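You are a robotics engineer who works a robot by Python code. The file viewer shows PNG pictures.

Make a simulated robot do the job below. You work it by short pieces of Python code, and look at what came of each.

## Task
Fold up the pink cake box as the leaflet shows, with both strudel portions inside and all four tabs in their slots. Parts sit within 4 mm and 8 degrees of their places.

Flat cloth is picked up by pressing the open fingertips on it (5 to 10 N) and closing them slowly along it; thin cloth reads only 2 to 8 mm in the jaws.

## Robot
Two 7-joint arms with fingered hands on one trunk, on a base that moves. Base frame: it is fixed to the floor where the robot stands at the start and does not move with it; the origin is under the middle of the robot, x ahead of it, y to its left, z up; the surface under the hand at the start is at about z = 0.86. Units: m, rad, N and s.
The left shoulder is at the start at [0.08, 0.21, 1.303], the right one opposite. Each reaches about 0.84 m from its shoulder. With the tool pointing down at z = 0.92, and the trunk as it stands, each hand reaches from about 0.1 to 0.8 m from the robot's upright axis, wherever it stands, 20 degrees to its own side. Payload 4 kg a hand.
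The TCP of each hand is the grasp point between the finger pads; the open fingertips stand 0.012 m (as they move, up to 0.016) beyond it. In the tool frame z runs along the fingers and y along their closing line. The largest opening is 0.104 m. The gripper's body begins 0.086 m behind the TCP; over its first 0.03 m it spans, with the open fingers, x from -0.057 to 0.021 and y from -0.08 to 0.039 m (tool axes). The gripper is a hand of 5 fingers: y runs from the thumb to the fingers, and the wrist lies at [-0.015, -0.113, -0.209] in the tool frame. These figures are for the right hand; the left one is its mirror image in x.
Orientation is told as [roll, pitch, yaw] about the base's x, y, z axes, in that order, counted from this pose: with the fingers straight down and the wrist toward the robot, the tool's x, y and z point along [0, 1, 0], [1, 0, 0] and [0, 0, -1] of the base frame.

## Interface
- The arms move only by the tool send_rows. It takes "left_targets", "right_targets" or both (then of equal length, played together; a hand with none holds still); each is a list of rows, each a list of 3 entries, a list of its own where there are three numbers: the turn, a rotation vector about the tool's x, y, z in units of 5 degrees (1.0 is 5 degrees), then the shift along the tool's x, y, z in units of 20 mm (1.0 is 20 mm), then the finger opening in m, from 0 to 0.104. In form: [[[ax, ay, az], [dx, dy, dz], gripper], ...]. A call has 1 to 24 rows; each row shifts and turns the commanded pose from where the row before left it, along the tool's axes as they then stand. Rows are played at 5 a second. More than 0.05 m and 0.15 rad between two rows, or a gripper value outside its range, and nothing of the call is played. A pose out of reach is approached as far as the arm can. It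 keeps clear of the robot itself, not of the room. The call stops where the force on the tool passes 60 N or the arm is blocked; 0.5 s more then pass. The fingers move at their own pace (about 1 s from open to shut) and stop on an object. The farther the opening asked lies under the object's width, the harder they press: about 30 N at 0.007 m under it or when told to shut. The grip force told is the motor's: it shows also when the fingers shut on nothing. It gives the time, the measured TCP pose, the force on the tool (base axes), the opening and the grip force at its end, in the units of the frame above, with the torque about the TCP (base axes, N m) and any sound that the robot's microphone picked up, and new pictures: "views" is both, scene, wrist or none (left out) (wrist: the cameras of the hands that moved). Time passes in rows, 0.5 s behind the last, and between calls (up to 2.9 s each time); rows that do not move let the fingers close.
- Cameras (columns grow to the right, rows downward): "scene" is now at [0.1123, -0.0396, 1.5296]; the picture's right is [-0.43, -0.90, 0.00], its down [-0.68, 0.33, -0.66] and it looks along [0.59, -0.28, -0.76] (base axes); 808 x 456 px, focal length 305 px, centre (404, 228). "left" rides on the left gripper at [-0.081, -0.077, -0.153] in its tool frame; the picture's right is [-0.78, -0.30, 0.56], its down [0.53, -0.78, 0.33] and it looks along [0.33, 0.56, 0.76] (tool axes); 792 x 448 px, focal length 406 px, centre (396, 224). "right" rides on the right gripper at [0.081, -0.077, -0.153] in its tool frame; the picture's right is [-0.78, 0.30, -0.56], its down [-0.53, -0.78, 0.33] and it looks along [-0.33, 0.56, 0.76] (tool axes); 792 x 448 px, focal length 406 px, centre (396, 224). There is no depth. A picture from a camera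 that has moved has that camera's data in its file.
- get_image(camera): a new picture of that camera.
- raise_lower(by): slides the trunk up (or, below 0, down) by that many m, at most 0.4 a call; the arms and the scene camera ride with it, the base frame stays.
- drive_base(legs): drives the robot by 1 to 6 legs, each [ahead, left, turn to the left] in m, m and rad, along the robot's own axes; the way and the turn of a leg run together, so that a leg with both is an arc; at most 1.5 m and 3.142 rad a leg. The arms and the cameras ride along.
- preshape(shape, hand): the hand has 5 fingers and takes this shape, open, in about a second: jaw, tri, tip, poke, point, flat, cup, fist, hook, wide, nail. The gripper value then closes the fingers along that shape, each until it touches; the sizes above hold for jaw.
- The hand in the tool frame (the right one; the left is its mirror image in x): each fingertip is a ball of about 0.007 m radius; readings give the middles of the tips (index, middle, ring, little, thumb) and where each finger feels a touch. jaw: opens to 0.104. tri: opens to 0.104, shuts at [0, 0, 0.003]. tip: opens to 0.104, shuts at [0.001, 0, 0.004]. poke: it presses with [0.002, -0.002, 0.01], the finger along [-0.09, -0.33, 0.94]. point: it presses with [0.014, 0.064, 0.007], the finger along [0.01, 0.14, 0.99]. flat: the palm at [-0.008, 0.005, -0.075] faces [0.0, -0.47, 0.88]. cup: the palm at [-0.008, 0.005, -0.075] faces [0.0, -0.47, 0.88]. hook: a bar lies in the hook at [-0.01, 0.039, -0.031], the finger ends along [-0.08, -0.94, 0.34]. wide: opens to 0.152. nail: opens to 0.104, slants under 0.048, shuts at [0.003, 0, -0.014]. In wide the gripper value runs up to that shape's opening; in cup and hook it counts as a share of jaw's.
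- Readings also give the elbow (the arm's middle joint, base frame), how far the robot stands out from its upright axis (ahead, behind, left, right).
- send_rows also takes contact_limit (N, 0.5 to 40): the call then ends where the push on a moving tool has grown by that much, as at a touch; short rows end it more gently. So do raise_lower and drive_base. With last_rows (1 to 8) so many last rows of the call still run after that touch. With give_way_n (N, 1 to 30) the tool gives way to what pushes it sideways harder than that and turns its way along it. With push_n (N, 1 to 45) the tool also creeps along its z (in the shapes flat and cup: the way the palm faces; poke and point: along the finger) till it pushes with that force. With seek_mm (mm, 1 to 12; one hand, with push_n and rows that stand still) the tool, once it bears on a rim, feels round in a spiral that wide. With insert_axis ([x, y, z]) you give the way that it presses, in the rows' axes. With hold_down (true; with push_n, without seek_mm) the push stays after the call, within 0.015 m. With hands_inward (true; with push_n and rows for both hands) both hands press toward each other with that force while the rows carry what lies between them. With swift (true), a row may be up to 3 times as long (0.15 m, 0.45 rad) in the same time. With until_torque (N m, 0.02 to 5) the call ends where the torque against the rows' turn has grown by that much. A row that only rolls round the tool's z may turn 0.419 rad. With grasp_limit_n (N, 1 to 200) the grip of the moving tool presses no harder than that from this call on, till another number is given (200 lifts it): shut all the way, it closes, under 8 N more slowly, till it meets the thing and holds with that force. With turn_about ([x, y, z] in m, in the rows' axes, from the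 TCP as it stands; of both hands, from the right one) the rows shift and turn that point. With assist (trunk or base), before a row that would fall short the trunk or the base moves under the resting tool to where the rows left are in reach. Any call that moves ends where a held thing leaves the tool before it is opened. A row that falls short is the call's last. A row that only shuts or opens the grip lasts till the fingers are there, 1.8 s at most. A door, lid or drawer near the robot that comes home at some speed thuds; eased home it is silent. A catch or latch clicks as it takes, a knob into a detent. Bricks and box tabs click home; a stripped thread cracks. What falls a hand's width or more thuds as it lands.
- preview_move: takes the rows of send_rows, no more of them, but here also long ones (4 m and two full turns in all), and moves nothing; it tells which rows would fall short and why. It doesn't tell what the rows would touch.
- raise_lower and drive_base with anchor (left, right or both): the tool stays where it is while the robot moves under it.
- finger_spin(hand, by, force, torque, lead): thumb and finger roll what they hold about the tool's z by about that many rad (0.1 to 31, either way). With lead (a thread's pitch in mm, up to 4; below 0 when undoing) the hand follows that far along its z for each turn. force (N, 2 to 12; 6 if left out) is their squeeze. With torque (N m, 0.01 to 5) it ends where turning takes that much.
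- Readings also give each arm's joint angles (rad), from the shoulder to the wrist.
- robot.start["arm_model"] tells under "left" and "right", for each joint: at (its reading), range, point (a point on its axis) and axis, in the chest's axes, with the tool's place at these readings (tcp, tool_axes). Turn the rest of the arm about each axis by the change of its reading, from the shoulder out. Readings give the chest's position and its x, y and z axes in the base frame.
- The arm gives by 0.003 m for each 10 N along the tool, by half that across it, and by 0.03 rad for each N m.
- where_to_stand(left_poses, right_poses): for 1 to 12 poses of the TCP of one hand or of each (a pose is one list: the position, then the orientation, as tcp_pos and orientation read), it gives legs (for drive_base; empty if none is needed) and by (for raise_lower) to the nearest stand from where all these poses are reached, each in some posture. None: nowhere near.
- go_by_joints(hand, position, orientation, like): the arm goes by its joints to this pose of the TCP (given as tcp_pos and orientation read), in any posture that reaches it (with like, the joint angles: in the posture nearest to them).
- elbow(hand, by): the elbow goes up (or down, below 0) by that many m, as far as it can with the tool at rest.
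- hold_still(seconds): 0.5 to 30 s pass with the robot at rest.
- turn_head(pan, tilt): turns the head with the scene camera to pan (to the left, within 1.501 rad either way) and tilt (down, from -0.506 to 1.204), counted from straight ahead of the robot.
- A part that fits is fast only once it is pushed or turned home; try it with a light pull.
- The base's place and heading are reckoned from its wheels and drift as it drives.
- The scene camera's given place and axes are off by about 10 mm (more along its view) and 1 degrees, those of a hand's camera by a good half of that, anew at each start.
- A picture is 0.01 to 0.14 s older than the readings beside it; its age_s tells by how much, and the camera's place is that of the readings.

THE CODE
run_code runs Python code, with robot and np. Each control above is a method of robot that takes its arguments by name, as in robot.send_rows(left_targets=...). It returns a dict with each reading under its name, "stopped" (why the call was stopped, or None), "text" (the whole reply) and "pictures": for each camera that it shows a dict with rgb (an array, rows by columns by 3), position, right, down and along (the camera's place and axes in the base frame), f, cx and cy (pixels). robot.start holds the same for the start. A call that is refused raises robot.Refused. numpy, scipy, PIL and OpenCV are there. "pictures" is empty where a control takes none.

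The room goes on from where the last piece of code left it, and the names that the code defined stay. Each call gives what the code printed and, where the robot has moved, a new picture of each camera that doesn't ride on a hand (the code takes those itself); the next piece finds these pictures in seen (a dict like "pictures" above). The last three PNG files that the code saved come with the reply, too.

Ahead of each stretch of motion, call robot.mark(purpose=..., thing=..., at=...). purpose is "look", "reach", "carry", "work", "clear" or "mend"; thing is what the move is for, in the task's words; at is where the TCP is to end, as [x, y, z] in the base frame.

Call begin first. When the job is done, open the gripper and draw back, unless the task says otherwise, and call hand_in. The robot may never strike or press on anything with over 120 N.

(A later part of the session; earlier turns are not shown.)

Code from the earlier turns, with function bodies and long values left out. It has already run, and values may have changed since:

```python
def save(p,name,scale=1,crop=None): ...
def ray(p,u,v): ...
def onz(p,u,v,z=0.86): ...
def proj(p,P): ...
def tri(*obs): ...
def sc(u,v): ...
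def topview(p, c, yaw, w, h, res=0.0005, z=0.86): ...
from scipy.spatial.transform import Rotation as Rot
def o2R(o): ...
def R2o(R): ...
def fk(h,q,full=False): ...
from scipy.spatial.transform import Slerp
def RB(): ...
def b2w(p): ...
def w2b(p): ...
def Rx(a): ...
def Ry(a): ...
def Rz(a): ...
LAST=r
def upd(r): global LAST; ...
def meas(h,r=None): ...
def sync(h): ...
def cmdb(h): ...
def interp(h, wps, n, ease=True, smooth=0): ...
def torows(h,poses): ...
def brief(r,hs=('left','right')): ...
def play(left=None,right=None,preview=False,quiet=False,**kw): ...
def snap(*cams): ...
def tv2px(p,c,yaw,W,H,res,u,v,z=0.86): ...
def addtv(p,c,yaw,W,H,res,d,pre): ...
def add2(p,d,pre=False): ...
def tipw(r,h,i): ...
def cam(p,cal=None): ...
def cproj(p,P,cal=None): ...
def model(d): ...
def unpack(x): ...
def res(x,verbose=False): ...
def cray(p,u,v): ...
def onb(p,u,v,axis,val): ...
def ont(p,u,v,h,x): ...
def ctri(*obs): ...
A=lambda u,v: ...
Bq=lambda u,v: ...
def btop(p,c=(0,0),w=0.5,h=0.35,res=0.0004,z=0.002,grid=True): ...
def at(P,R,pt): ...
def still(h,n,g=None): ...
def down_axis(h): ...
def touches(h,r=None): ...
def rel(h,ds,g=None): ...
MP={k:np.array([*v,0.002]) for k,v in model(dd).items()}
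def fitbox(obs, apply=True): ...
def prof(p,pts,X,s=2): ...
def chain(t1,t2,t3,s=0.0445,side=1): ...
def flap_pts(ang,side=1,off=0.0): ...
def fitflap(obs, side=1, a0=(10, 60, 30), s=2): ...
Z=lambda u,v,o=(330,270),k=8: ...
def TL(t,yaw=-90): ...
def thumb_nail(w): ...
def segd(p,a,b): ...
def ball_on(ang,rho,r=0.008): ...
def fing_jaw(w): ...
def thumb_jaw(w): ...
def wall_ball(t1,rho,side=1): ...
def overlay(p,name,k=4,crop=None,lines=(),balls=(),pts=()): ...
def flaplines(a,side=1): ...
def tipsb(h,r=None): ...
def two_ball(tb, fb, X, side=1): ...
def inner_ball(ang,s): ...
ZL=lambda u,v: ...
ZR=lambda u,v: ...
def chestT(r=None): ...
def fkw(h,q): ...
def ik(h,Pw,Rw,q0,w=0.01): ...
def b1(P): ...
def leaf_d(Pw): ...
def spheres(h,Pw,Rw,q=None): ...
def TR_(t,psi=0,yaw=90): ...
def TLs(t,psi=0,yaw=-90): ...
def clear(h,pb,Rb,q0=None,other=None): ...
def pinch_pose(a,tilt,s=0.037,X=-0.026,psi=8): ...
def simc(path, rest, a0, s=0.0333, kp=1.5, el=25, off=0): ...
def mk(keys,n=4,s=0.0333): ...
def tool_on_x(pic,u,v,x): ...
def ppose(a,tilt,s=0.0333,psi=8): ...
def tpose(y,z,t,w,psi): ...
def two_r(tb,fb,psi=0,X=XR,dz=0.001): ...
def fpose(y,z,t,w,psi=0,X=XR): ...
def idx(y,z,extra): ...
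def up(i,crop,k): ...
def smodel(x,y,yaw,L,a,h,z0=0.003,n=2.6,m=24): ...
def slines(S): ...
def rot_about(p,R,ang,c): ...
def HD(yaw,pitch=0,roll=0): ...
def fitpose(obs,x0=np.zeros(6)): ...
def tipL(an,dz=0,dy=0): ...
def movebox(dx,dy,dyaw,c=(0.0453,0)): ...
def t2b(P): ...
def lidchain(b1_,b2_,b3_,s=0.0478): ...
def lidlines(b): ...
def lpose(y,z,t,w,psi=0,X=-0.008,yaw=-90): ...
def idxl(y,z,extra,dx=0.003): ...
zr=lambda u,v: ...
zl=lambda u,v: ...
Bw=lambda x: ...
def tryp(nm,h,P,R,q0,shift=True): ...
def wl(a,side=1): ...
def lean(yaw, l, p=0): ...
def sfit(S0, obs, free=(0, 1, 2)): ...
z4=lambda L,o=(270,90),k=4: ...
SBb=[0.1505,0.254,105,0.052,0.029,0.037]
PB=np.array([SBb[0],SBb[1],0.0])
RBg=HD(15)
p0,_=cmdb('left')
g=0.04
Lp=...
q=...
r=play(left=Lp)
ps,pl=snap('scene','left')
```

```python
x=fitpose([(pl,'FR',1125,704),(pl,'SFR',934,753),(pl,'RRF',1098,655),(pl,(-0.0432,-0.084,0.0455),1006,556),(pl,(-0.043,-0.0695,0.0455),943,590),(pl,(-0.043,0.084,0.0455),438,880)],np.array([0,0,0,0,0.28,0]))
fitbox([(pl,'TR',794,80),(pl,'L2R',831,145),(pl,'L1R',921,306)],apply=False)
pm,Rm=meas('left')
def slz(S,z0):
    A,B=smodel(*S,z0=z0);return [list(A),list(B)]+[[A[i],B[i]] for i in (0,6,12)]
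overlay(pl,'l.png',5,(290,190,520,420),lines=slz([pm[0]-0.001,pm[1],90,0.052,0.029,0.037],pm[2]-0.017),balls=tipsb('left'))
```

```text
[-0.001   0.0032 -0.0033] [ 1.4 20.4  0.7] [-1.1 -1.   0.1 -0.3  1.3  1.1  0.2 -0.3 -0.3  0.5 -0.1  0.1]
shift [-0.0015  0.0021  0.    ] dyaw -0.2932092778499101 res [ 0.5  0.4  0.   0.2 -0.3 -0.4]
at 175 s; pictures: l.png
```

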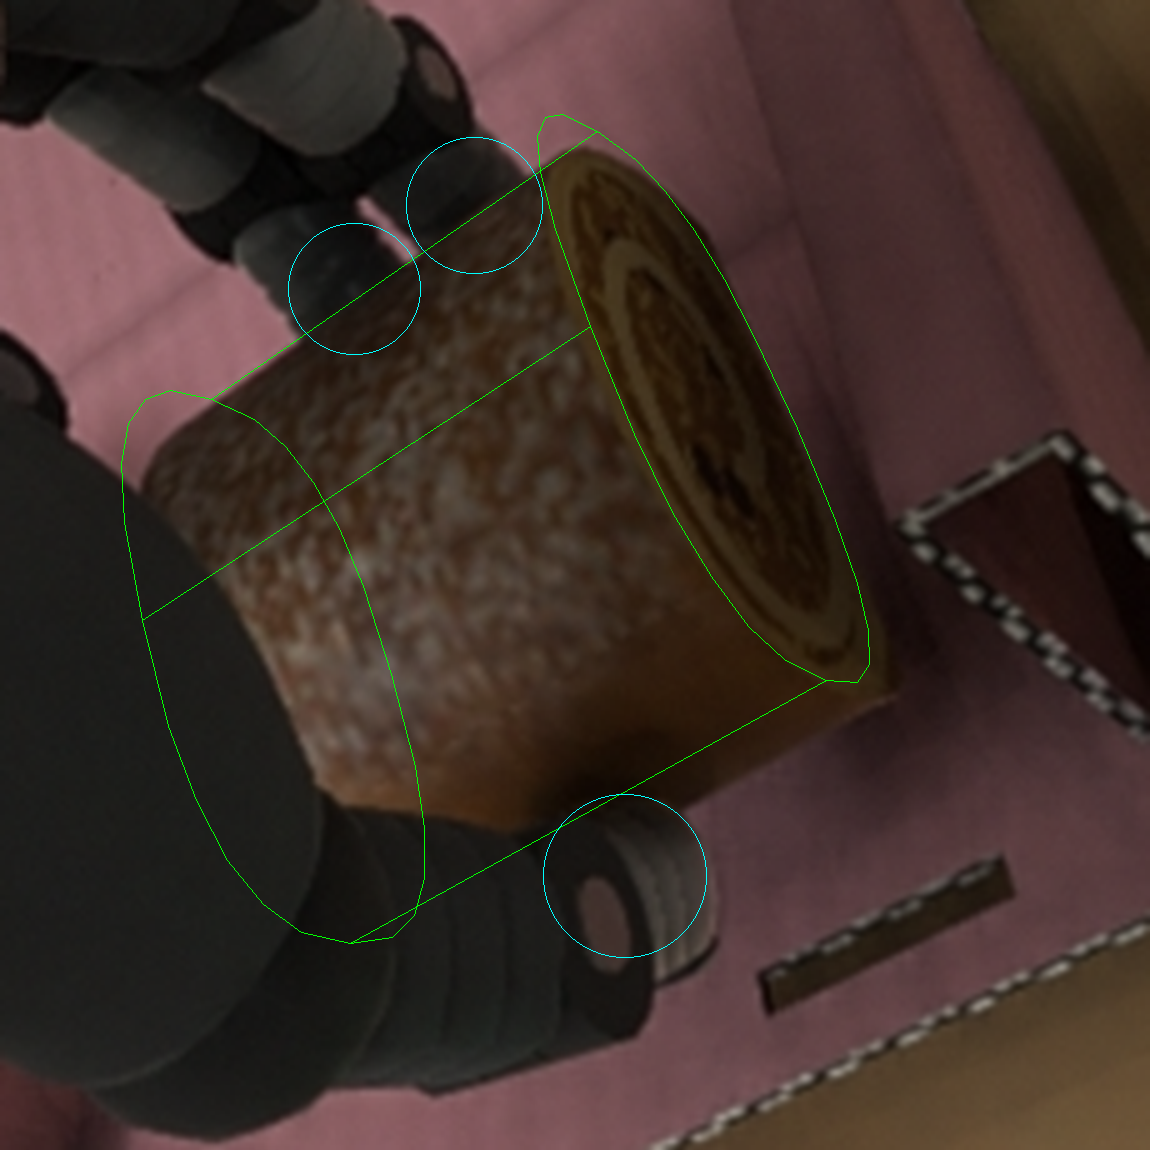

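```python
movebox(-0.0012,0.002,0)
R_=HD(0)
Lp=[([0.0035,-0.033,0.052],R_,g),([0.0042,-0.033,0.043],R_,g),([0.003,-0.033,0.035],R_,g),([0.002,-0.033,0.028],R_,g),([0.0018,-0.033,0.023],R_,g),([0.0018,-0.033,0.0195],R_,g)]
Lp=[(np.array(p),R,w) for p,R,w in Lp]
r=play(left=Lp)
ps,pl,pr=snap('scene','left','right')
save(pl,'l.png',2);save(pr,'r.png',1)
```

```text
t 177.0 stopped: None
left tcp [ 0.0015 -0.0314  0.0204] rpy [-0.0573  0.1719  0.305 ] F [-0.1701 -0.1053  0.9   ] w 0.0522 gf 4.8
   index [ 0.0344 -0.0397  0.0169] thumb [-0.0334 -0.0317  0.0175] q [-0.464, 0.223, -0.318, 1.58, -0.234, -1.218, 0.508]
right tcp [ 0.131  -0.1647  0.0953] rpy [-0.4584  0.4011 24.713 ] F [ 0.1458 -0.6154 -0.3   ] w 0.0315 gf 0.0
   index [ 0.1496 -0.1503  0.0909] thumb [ 0.1087 -0.1739  0.0921] q [0.129, 0.304, -0.003, 1.749, 0.143, -1.426, -0.223]
  > left_touch: [[-0.0088, 0.0271, 0.0054], [0.0085, 0.028, 0.0046], -, -, [0.0001, -0.0294, 0.0035]]
  > left joints allow a turn about the tool's z of: [3.316, -2.618]
at 177 s; pictures: scene, l.png, r.png
```

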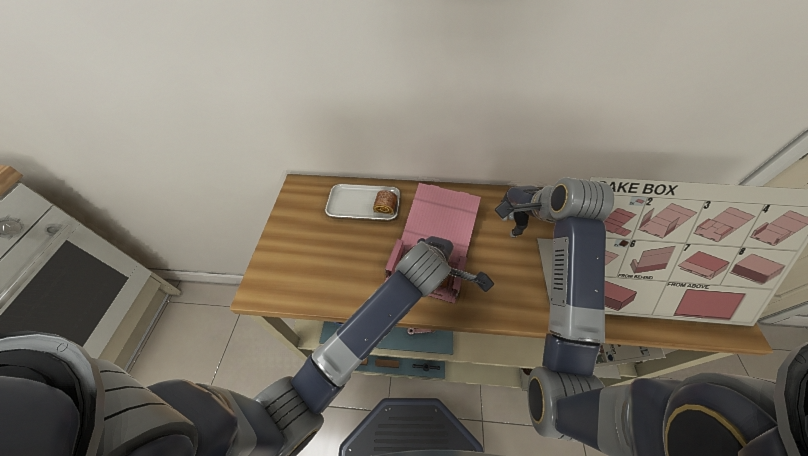

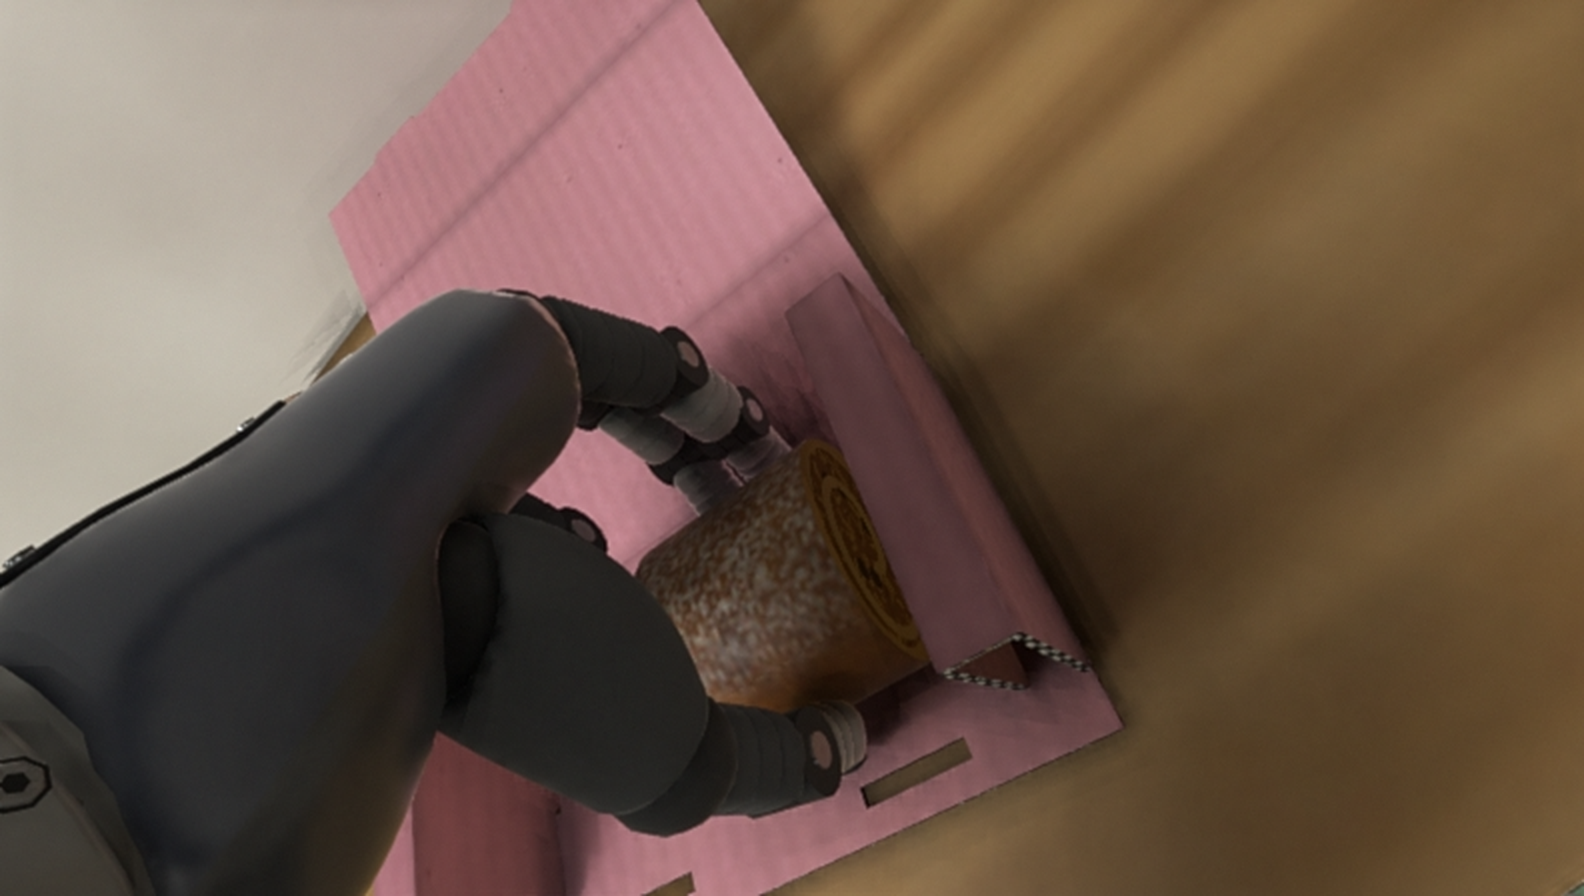

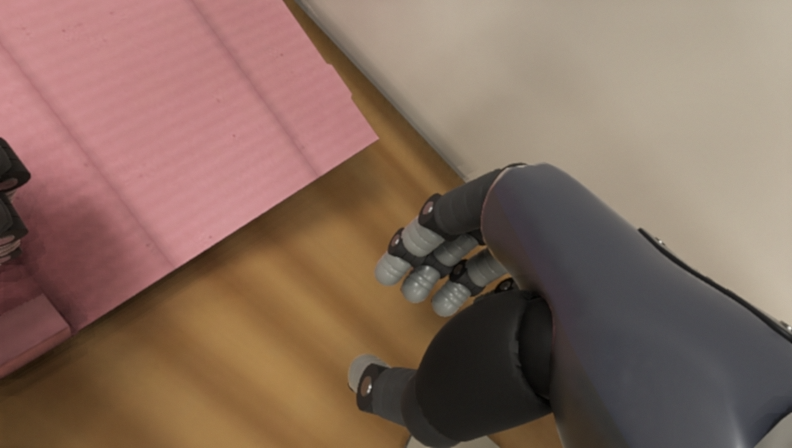

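```python
fitbox([(pl,'FR',1121,726),(pl,'SFR',917,773),(pl,'RRF',1088,667)],apply=False)
x=fitpose([(pl,'FR',1121,726),(pl,'SFR',917,773),(pl,'RRF',1088,667),(pl,(-0.0432,-0.083,0.0455),1018,637),(pl,(-0.043,-0.0685,0.0455),946,675),(pl,(0.043,-0.084,0.0465),841,272),(pl,(0.043,-0.068,0.0465),786,315)])
pm,Rm=meas('left')
overlay(pl,'l.png',4,(290,120,590,448),lines=slz([pm[0]-0.002,pm[1]-0.001,90,0.052,0.029,0.037],0.002)+wl((88,88,94),-1)+lidlines((16,0,0)),pts=[MP['FR'],MP['SFR']])
```

```text
shift [ 0.0001 -0.0008  0.    ] dyaw 0.8540160751772252 res [-0.  -1.2 -1.1  0.4  1.   0.8]
[ 0.0015 -0.0019  0.003 ] [ 2.2 -0.3 -0.1] [ 0.6 -0.9 -2.3 -1.5  2.1  0.9  1.3 -0.1 -1.5  0.1  0.6  0.9 -1.   0.6]
at 177 s; pictures: l.png
```

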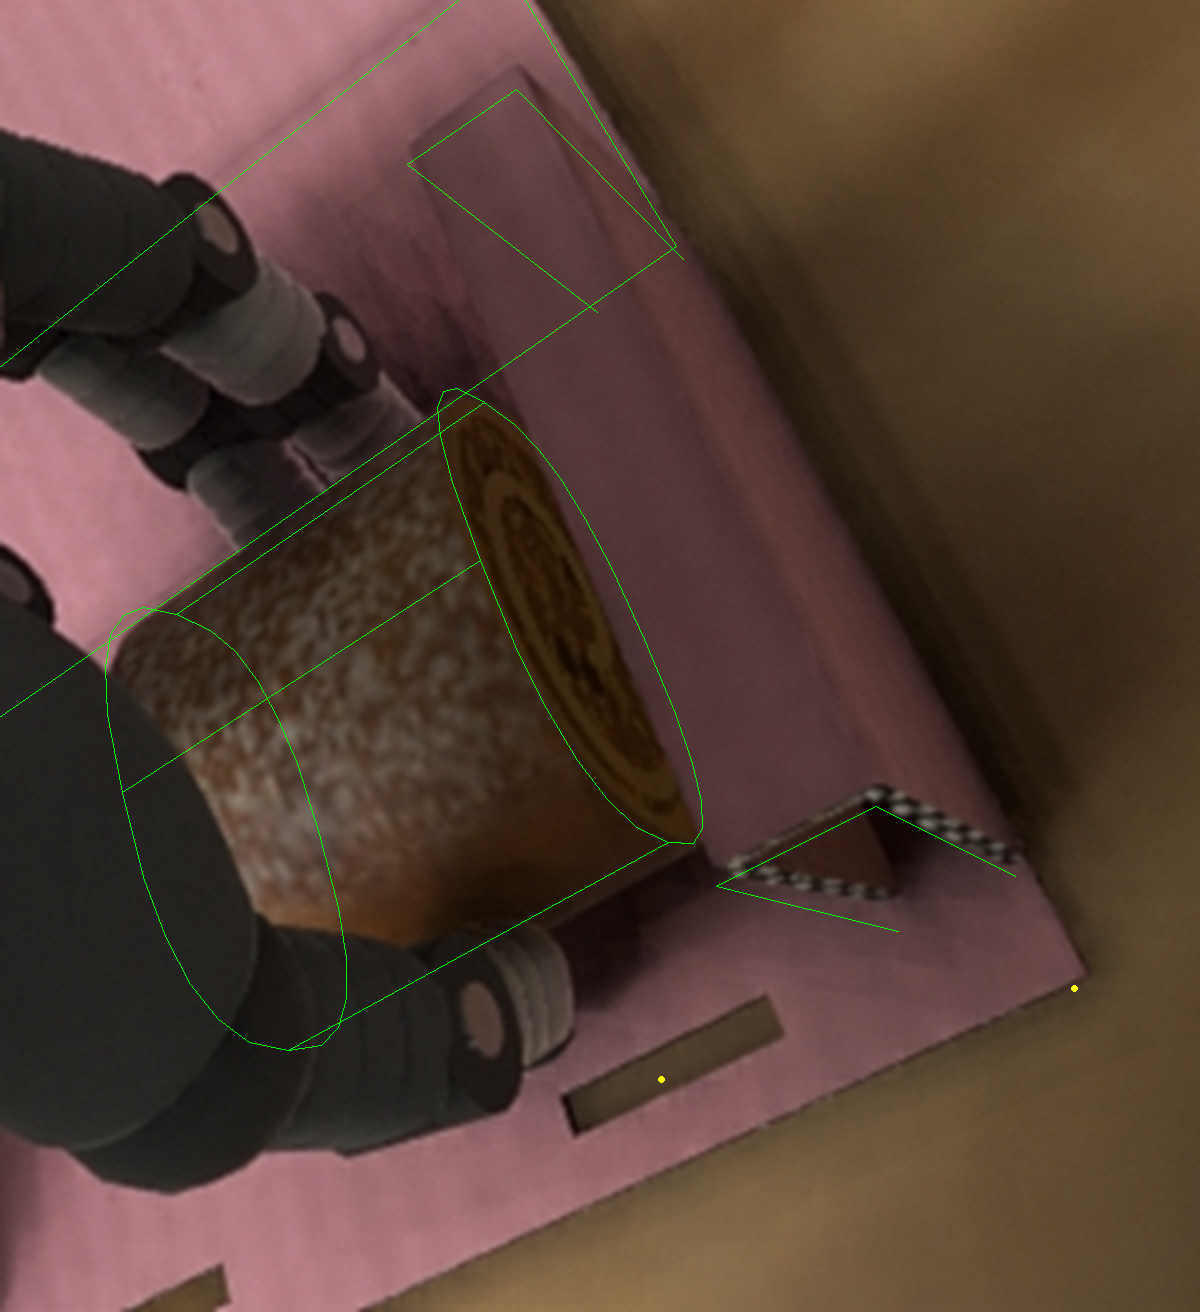

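```python
SAb=[0.163+0.0012,0.1632-0.002,8.5,0.052,0.029,0.037]
RA=lean(-81.5,20);PA=np.array([SAb[0]-0.001,SAb[1],0.028])
p0,R0_=cmdb('left');g=0.072
robot.mark(purpose='clear',thing='strudel portion',at=b2w(p0+[0,0,0.05]).tolist())
r=play(left=still('left',1,g),quiet=True);print(r['left_width'],r['left_touch'])
sl=Slerp([0,1],Rot.from_matrix([R0_,RA]))
Lp=interp('left',[(p0+[0,0,0.04],R0_,g),(p0+[0.02,0.025,0.075],sl(0.12).as_matrix(),g),(PA+[-0.02,-0.02,0.068],sl(0.9).as_matrix(),g),(PA+[-0.003,0,0.042],RA,g)],18,smooth=1)
q=None
for a in Lp:
    c=clear('left',a[0],a[1],q);q=c[0];print(a[0].round(3),c[1:4],q)
play(left=Lp,preview=True)
```

```text
Traceback (most recent call last):
  File "code159", line 5, in <module>
    r=play(left=still('left',1,g),quiet=True);print(r['left_width'],r['left_touch'])
                                                                    ~^^^^^^^^^^^^^^
KeyError: 'left_touch'
at 179 s; pictures: scene
```

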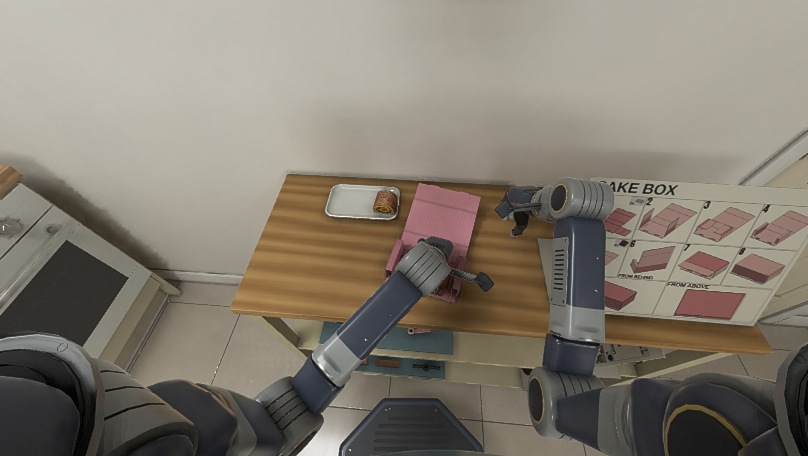

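```python
brief(LAST,('left',));print(LAST['left_fingertips'])
sl=Slerp([0,1],Rot.from_matrix([R0_,RA]))
Lp=interp('left',[(p0+[0,0,0.04],R0_,g),(p0+[0.02,0.025,0.075],sl(0.12).as_matrix(),g),(PA+[-0.02,-0.02,0.068],sl(0.9).as_matrix(),g),(PA+[-0.003,0,0.042],RA,g)],18,smooth=1)
q=None
for a in Lp:
    c=clear('left',a[0],a[1],q);q=c[0];print(a[0].round(3),c[1:4],q)
play(left=Lp,preview=True)
```

```text
t 178.5 stopped: None
left tcp [ 0.0016 -0.0316  0.0202] rpy [-0.0573  0.1719  0.305 ] F [0.2591 1.1013 0.    ] w 0.0729 gf 0.0
   index [ 0.0445 -0.0407  0.0166] thumb [-0.0429 -0.0323  0.017 ] q [-0.464, 0.223, -0.318, 1.58, -0.234, -1.218, 0.506]
  > left_mean force: [-0.04, 0.14, 0.39]
  > right_mean force: [-0.15, -0.09, 0.13]
  > left joints allow a turn about the tool's z of: [3.316, -2.618]
[[-0.0093, 0.0429, 0.0035], [0.0091, 0.0432, 0.0041], [0.0255, -0.0072, -0.0551], [0.0372, -0.0078, -0.0649], [-0.0005, -0.0445, 0.0033]]
[ 0.002 -0.033  0.039] (np.float64(0.0), 'hands', np.float64(0.051)) [-0.46  0.25 -0.32  1.62 -0.22 -1.28  0.49]
[ 0.004 -0.03   0.059] (np.float64(0.0), 'hands', np.float64(0.042)) [-0.46  0.28 -0.32  1.66 -0.2  -1.34  0.46]
[ 0.011 -0.021  0.076] (np.float64(0.0), 'hands', np.float64(0.041)) [-0.42  0.3  -0.31  1.69 -0.14 -1.35  0.34]
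[ 0.021 -0.01   0.089] (np.float64(0.0), 'hands', np.float64(0.043)) [-0.37  0.32 -0.3   1.7  -0.07 -1.36  0.2 ]
[0.031 0.003 0.094] (np.float64(0.0), 'hands', np.float64(0.049)) [-0.32  0.34 -0.29  1.69  0.01 -1.34  0.05]
[0.041 0.016 0.095] (np.float64(0.0), 'hands', np.float64(0.059)) [-0.27  0.36 -0.28  1.66  0.09 -1.31 -0.1 ]
[0.052 0.029 0.095] (np.float64(0.0), 'hands', np.float64(0.072)) [-0.22  0.38 -0.27  1.63  0.19 -1.29 -0.27]
[0.063 0.043 0.095] (np.float64(0.0), 'hands', np.float64(0.088)) [-0.17  0.41 -0.26  1.58  0.28 -1.28 -0.44]
[0.075 0.057 0.095] (np.float64(0.0), 'hands', np.float64(0.106)) [-0.12  0.45 -0.25  1.53  0.38 -1.28 -0.6 ]
[0.086 0.071 0.095] (np.float64(0.0), 'hands', np.float64(0.125)) [-0.08  0.5  -0.25  1.46  0.47 -1.29 -0.77]
[0.097 0.085 0.095] (np.float64(0.0), 'hands', np.float64(0.146)) [-0.04  0.55 -0.24  1.39  0.55 -1.31 -0.92]
[0.108 0.098 0.096] (np.float64(0.0), 'hands', np.float64(0.162)) [-0.01  0.6  -0.24  1.3   0.62 -1.33 -1.08]
[0.118 0.111 0.096] (np.float64(0.0), 'hands', np.float64(0.176)) [ 0.01  0.66 -0.23  1.22  0.68 -1.35 -1.22]
[0.128 0.123 0.096] (np.float64(0.0), 'hands', np.float64(0.188)) [ 0.03  0.71 -0.23  1.13  0.73 -1.37 -1.35]
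[0.137 0.134 0.095] (np.float64(0.0), 'hands', np.float64(0.2)) [ 0.04  0.77 -0.23  1.03  0.78 -1.38 -1.47]
[0.146 0.144 0.09 ] (np.float64(0.0), 'hands', np.float64(0.208)) [ 0.05  0.82 -0.23  0.93  0.81 -1.39 -1.59]
[0.153 0.153 0.081] (np.float64(0.0), 'hands', np.float64(0.217)) [ 0.06  0.87 -0.23  0.81  0.84 -1.38 -1.71]
[0.16  0.161 0.07 ] (np.float64(0.0), 'hands', np.float64(0.225)) [ 0.06  0.92 -0.23  0.69  0.87 -1.36 -1.83]
every row is in reach
left fingertips at the last pose, as now bent (base frame): [[0.706, -0.281, 0.924], [0.721, -0.287, 0.93], [0.736, -0.239, 0.992], [0.744, -0.242, 1.003], [0.748, -0.204, 0.928]]
at 179 s; pictures: scene
```

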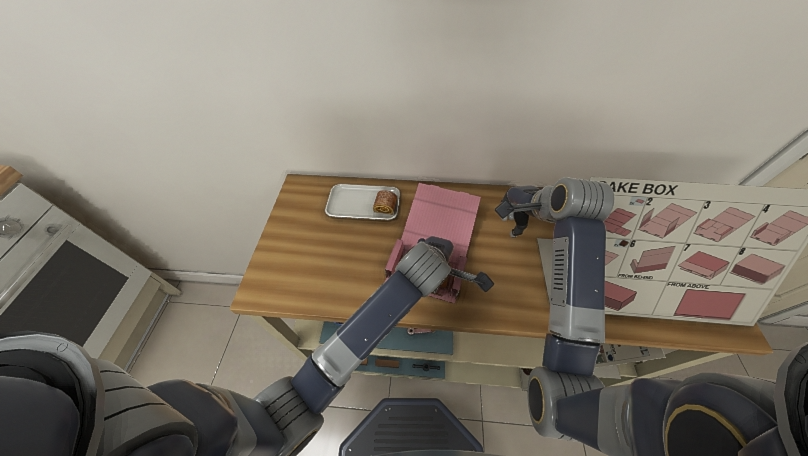

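```python
robot.mark(purpose='reach',thing='second strudel portion',at=b2w(PA).tolist())
r=play(left=Lp)
ps,pl=snap('scene','left')
overlay(pl,'l.png',2,None,lines=slines(SAb),balls=tipsb('left'));save(ps,'s.png',6,(350,170,510,320))
```

```text
t 182.6 stopped: None
left tcp [0.1619 0.1612 0.0715] rpy [ 19.9962  -0.0573 -81.1696] F [-0.0243 -0.7207 -0.3   ] w 0.073 gf 0.3
   index [0.161  0.1176 0.0651] thumb [0.1557 0.2052 0.0682] q [0.056, 0.909, -0.225, 0.716, 0.862, -1.363, -1.815]
right tcp [ 0.1311 -0.1643  0.0953] rpy [-0.4584  0.5157 24.713 ] F [0.  0.  0.2] w 0.0315 gf 0.0
   index [ 0.1497 -0.1499  0.0909] thumb [ 0.1088 -0.1735  0.0921] q [0.129, 0.3, -0.003, 1.754, 0.143, -1.428, -0.223]
  > left joints allow a turn about the tool's z of: [0.524, -3.84]
at 183 s; pictures: scene, l.png, s.png
```

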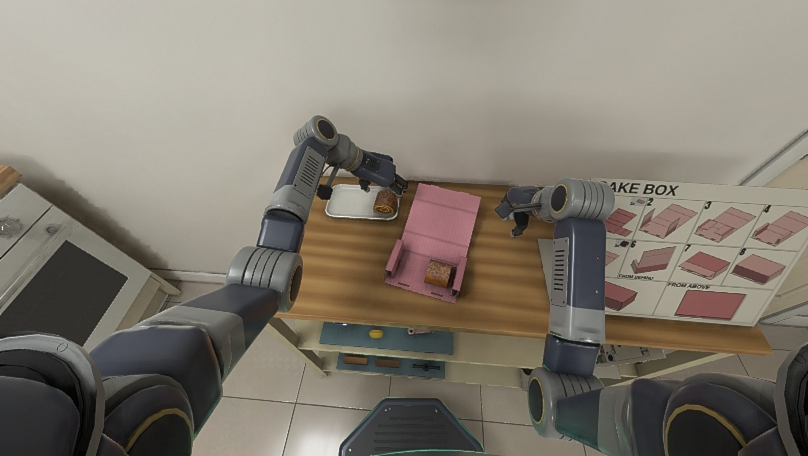

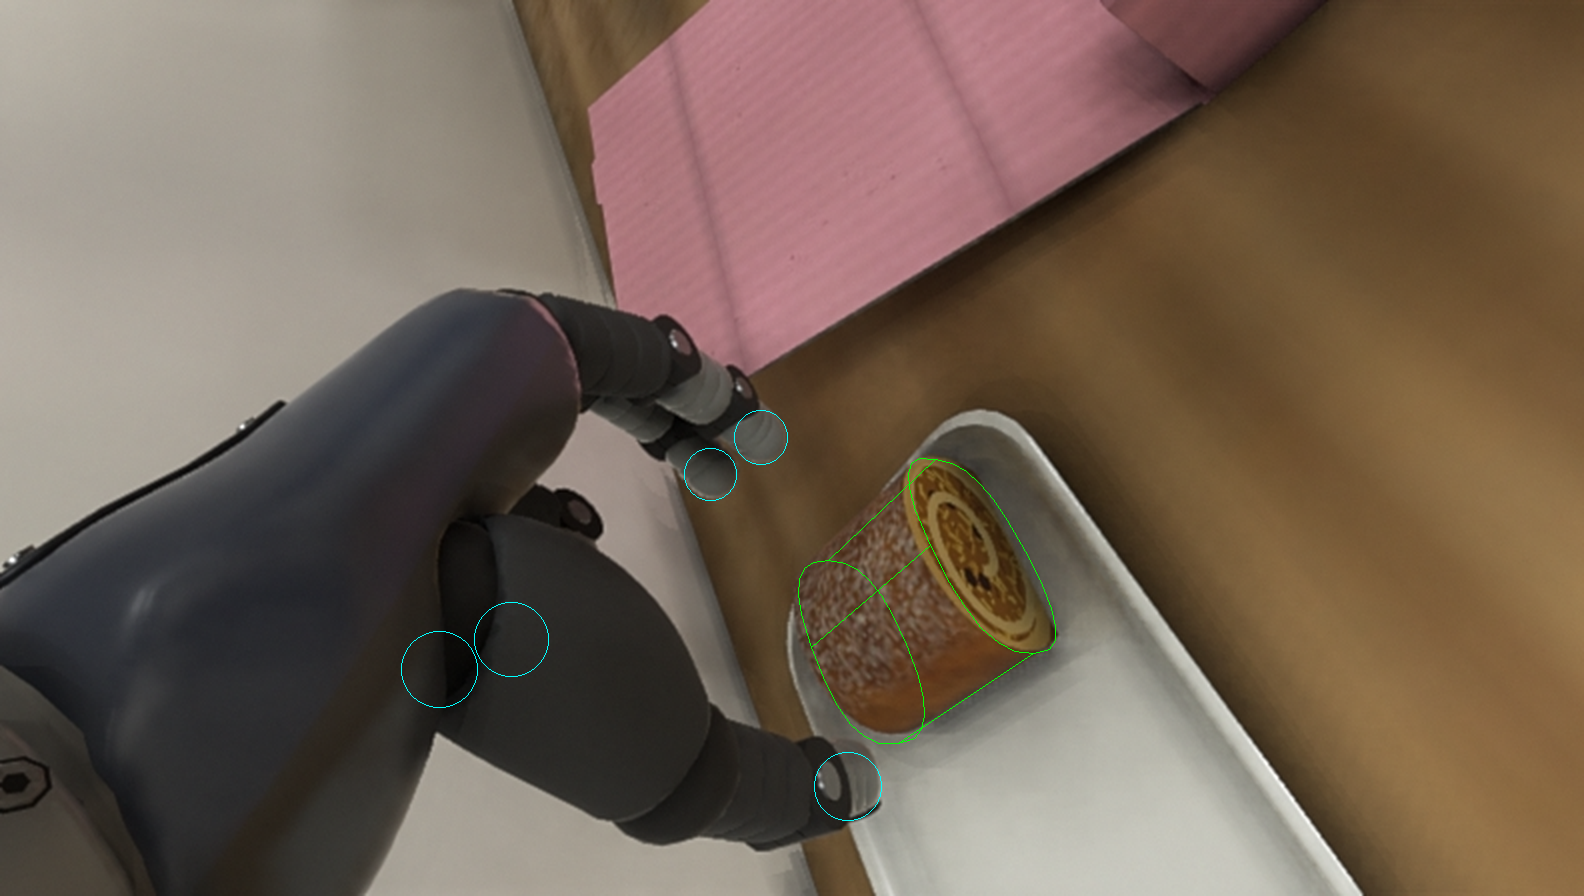

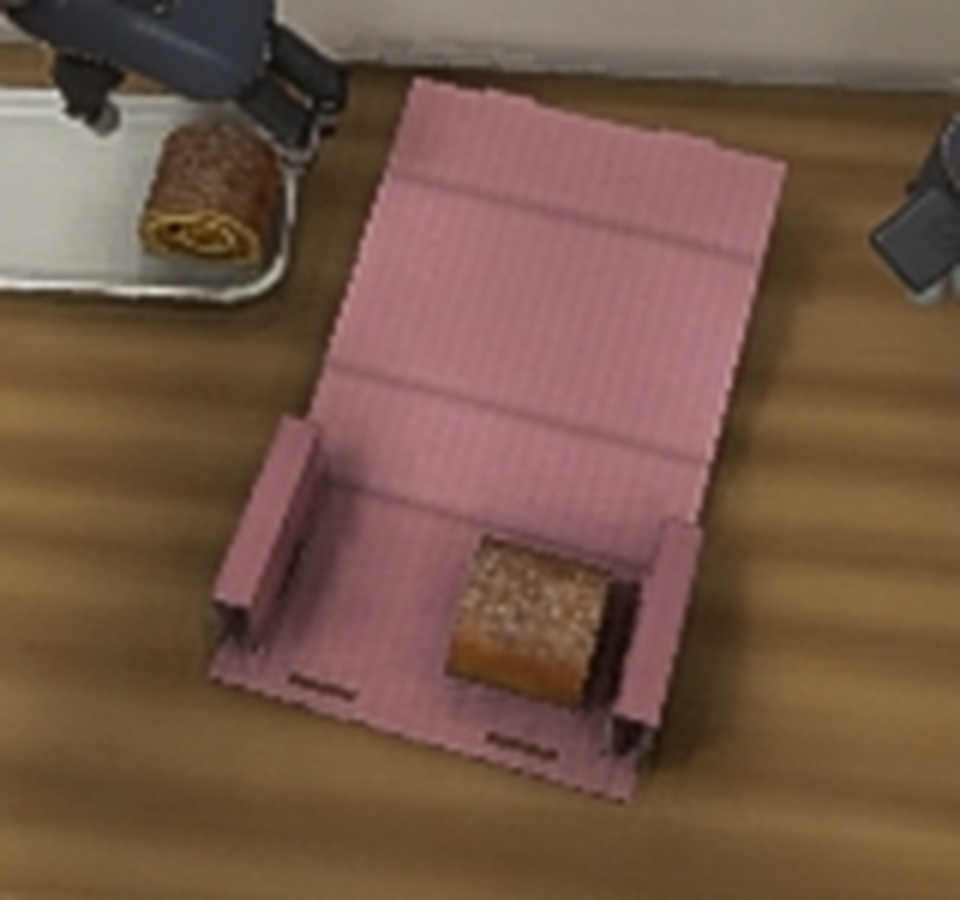

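```python
PA=np.array([SAb[0]-0.0015,SAb[1]-0.0005,0.027])
Lp=interp('left',[(PA,RA,g)],5)
r=play(left=Lp)
pl=snap('left');print(tipsb('left'))
overlay(pl,'l.png',4,(290,140,540,440),lines=slines(SAb),balls=tipsb('left'))
```

```text
t 184.0 stopped: None
left tcp [0.1639 0.1589 0.0277] rpy [ 19.8816   0.     -81.8572] F [-0.2348 -0.3806  0.8   ] w 0.073 gf 0.0
   index [0.1625 0.1154 0.0212] thumb [0.1582 0.203  0.0244] q [0.035, 0.916, -0.211, 0.553, 0.881, -1.265, -1.93]
right tcp [ 0.1311 -0.1644  0.0953] rpy [-0.4584  0.5157 24.713 ] F [0.583  0.0081 0.2   ] w 0.0315 gf 0.1
   index [ 0.1496 -0.1501  0.0909] thumb [ 0.1087 -0.1736  0.0921] q [0.129, 0.3, -0.003, 1.754, 0.143, -1.428, -0.223]
  > left joints allow a turn about the tool's z of: [0.349, -3.491]
[array([0.1625, 0.1154, 0.0212]), array([0.1799, 0.1175, 0.0269]), array([0.1681, 0.1668, 0.0882]), array([0.1768, 0.1691, 0.0987]), array([0.1582, 0.203 , 0.0244])]
at 184 s; pictures: scene, l.png
```

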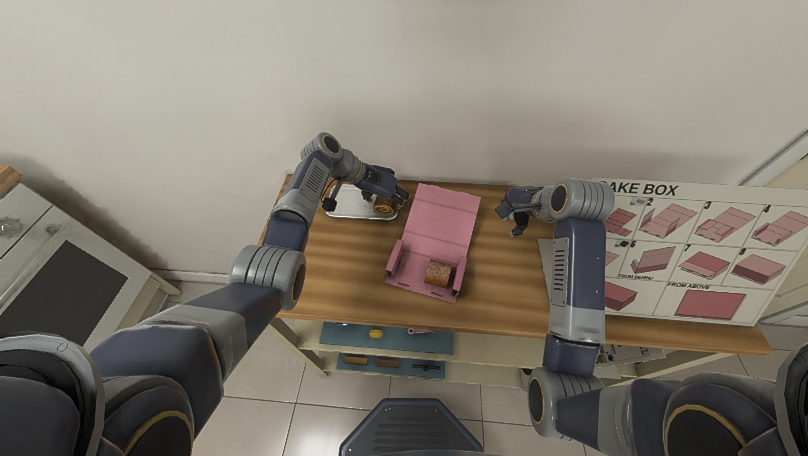

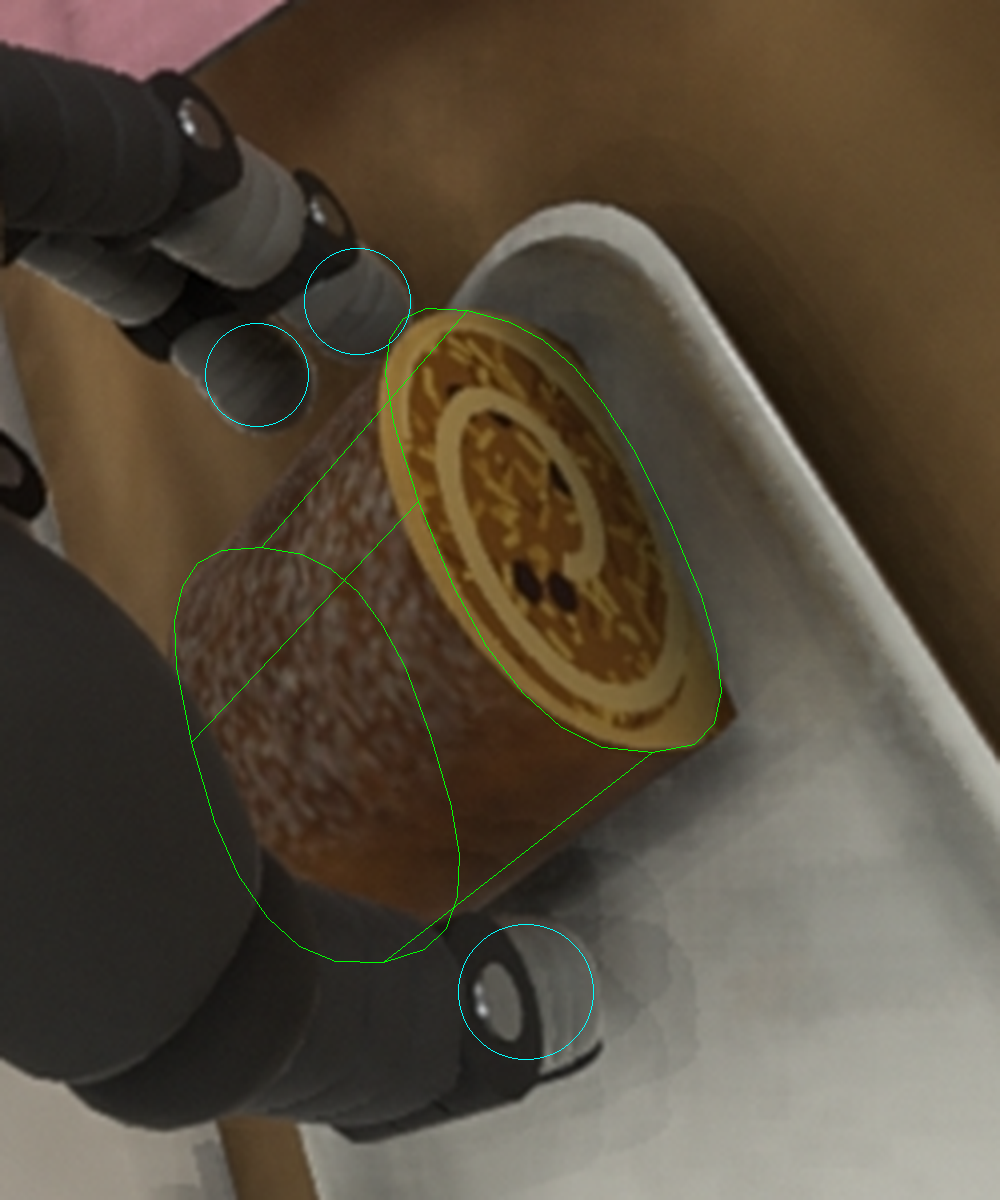

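```python
r=play(left=still('left',2,0.04),grasp_limit_n=5)
print(r['left_fingertips'])
pl=snap('left')
overlay(pl,'l.png',4,(290,140,540,440),lines=slines(SAb),balls=tipsb('left'))
```

```text
t 185.5 stopped: None
left tcp [0.1641 0.1586 0.028 ] rpy [ 19.9962  -0.1719 -81.628 ] F [ 0.4373 -1.8463 -0.6   ] w 0.0517 gf 5.1
   index [0.1618 0.1234 0.0216] thumb [0.1599 0.1922 0.0249] q [0.035, 0.916, -0.211, 0.557, 0.881, -1.264, -1.929]
right tcp [ 0.131  -0.1645  0.0953] rpy [-0.4584  0.4011 24.713 ] F [-0.1984  0.7005 -0.5   ] w 0.0315 gf 0.1
   index [ 0.1496 -0.1502  0.0909] thumb [ 0.1087 -0.1738  0.0921] q [0.129, 0.3, -0.003, 1.754, 0.143, -1.428, -0.223]
  > left_mean force: [-0.5, -0.84, 0.14]
  > left_touch: [[-0.0109, 0.0335, 0.0105], [0.0083, 0.0263, 0.0053], -, -, [-0.0013, -0.0275, 0.0044]]
  > right_mean force: [0.2, 0.14, -0.13]
  > left joints allow a turn about the tool's z of: [0.349, -3.491]
[[-0.0092, 0.0345, 0.0036], [0.0081, 0.0319, 0.0041], [0.0255, -0.0066, -0.0618], [0.0357, -0.0069, -0.0673], [-0.0003, -0.0338, 0.0031]]
at 186 s; pictures: scene, l.png
```

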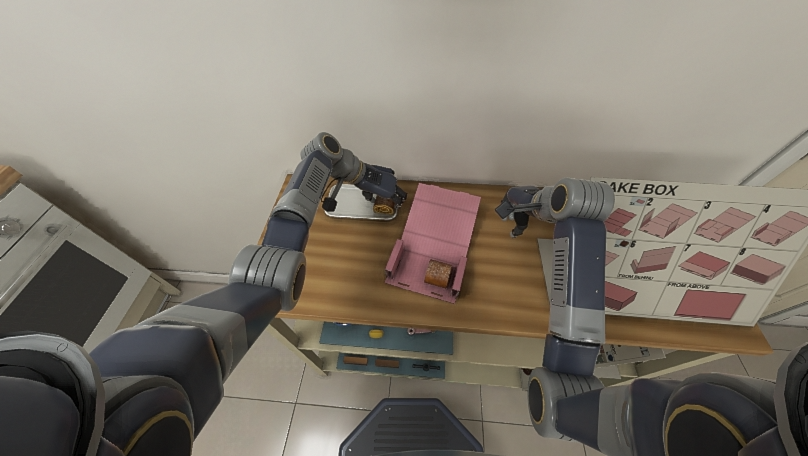

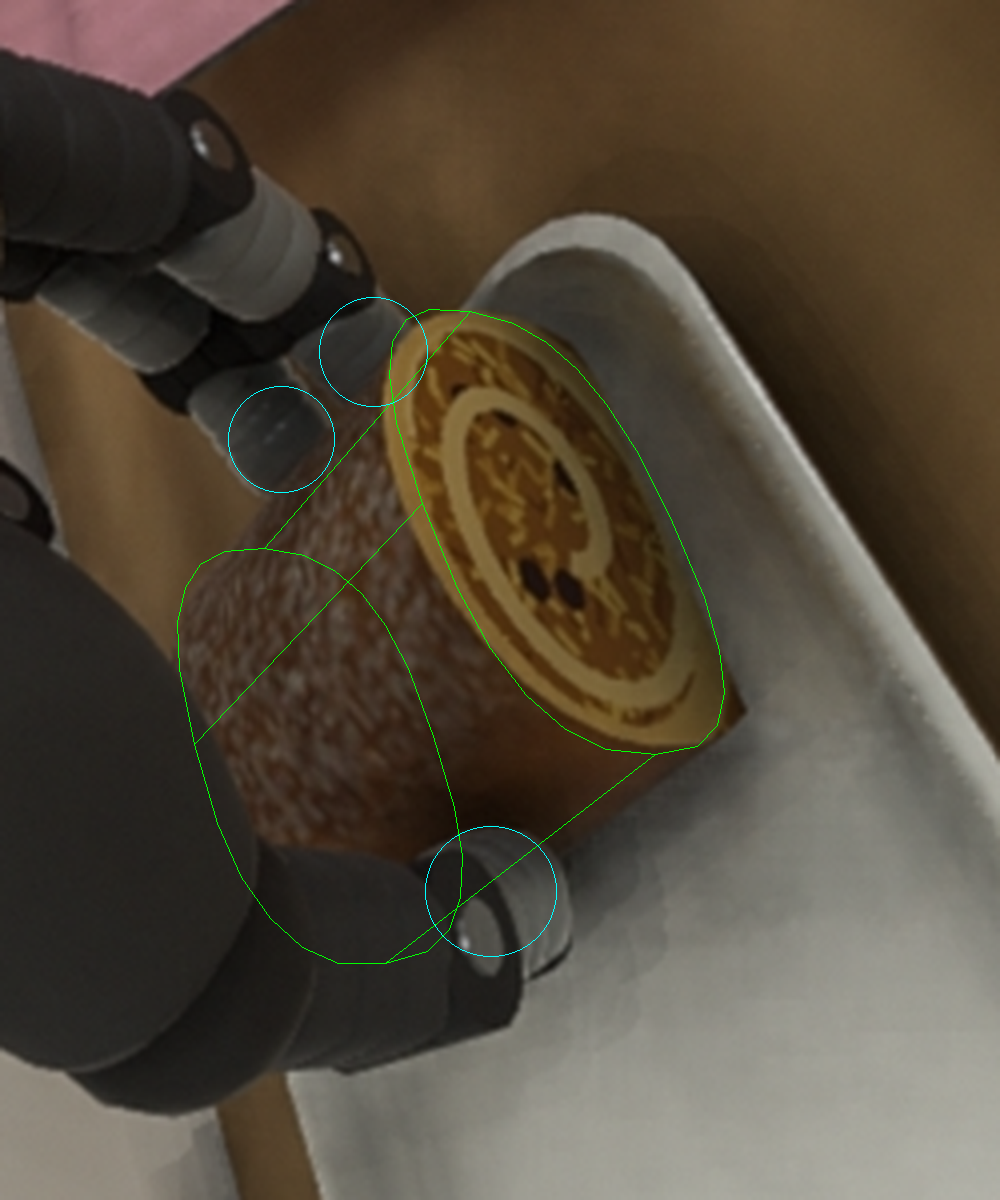

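```python
robot.mark(purpose='carry',thing='second strudel portion',at=b2w([0.001,0.032,0.027]).tolist())
r=play(left=rel('left',[[0,0,0.003],[0,0,0.005],[0,0,0.007]]))
print(r['left_fingertips'])
pl=snap('left');pm,Rm=meas('left')
overlay(pl,'l.png',4,(290,140,540,440),lines=slz(SAb,pm[2]-0.025),balls=tipsb('left'))
```

```text
t 187.3 stopped: None
left tcp [0.1629 0.1597 0.0442] rpy [ 19.9962  -0.1719 -81.628 ] F [-0.3401 -0.2105 -0.9   ] w 0.0512 gf 5.4
   index [0.1617 0.1262 0.0372] thumb [0.1585 0.1947 0.0412] q [0.042, 0.911, -0.215, 0.616, 0.873, -1.304, -1.89]
right tcp [ 0.1311 -0.1644  0.0953] rpy [-0.4584  0.5157 24.713 ] F [0.2915 1.239  0.3   ] w 0.0315 gf 0.1
   index [ 0.1496 -0.1501  0.0909] thumb [ 0.1087 -0.1736  0.0921] q [0.129, 0.3, -0.003, 1.754, 0.143, -1.428, -0.223]
  > left_touch: [[-0.0097, 0.0274, 0.0049], [0.0083, 0.0263, 0.0051], -, -, [-0.0006, -0.0289, 0.0031]]
  > left joints allow a turn about the tool's z of: [0.349, -3.665]
[[-0.0082, 0.0329, 0.0046], [0.0081, 0.0319, 0.0041], [0.0249, -0.0065, -0.062], [0.036, -0.0069, -0.0694], [-0.0003, -0.0353, 0.003]]
at 187 s; pictures: scene, l.png
```

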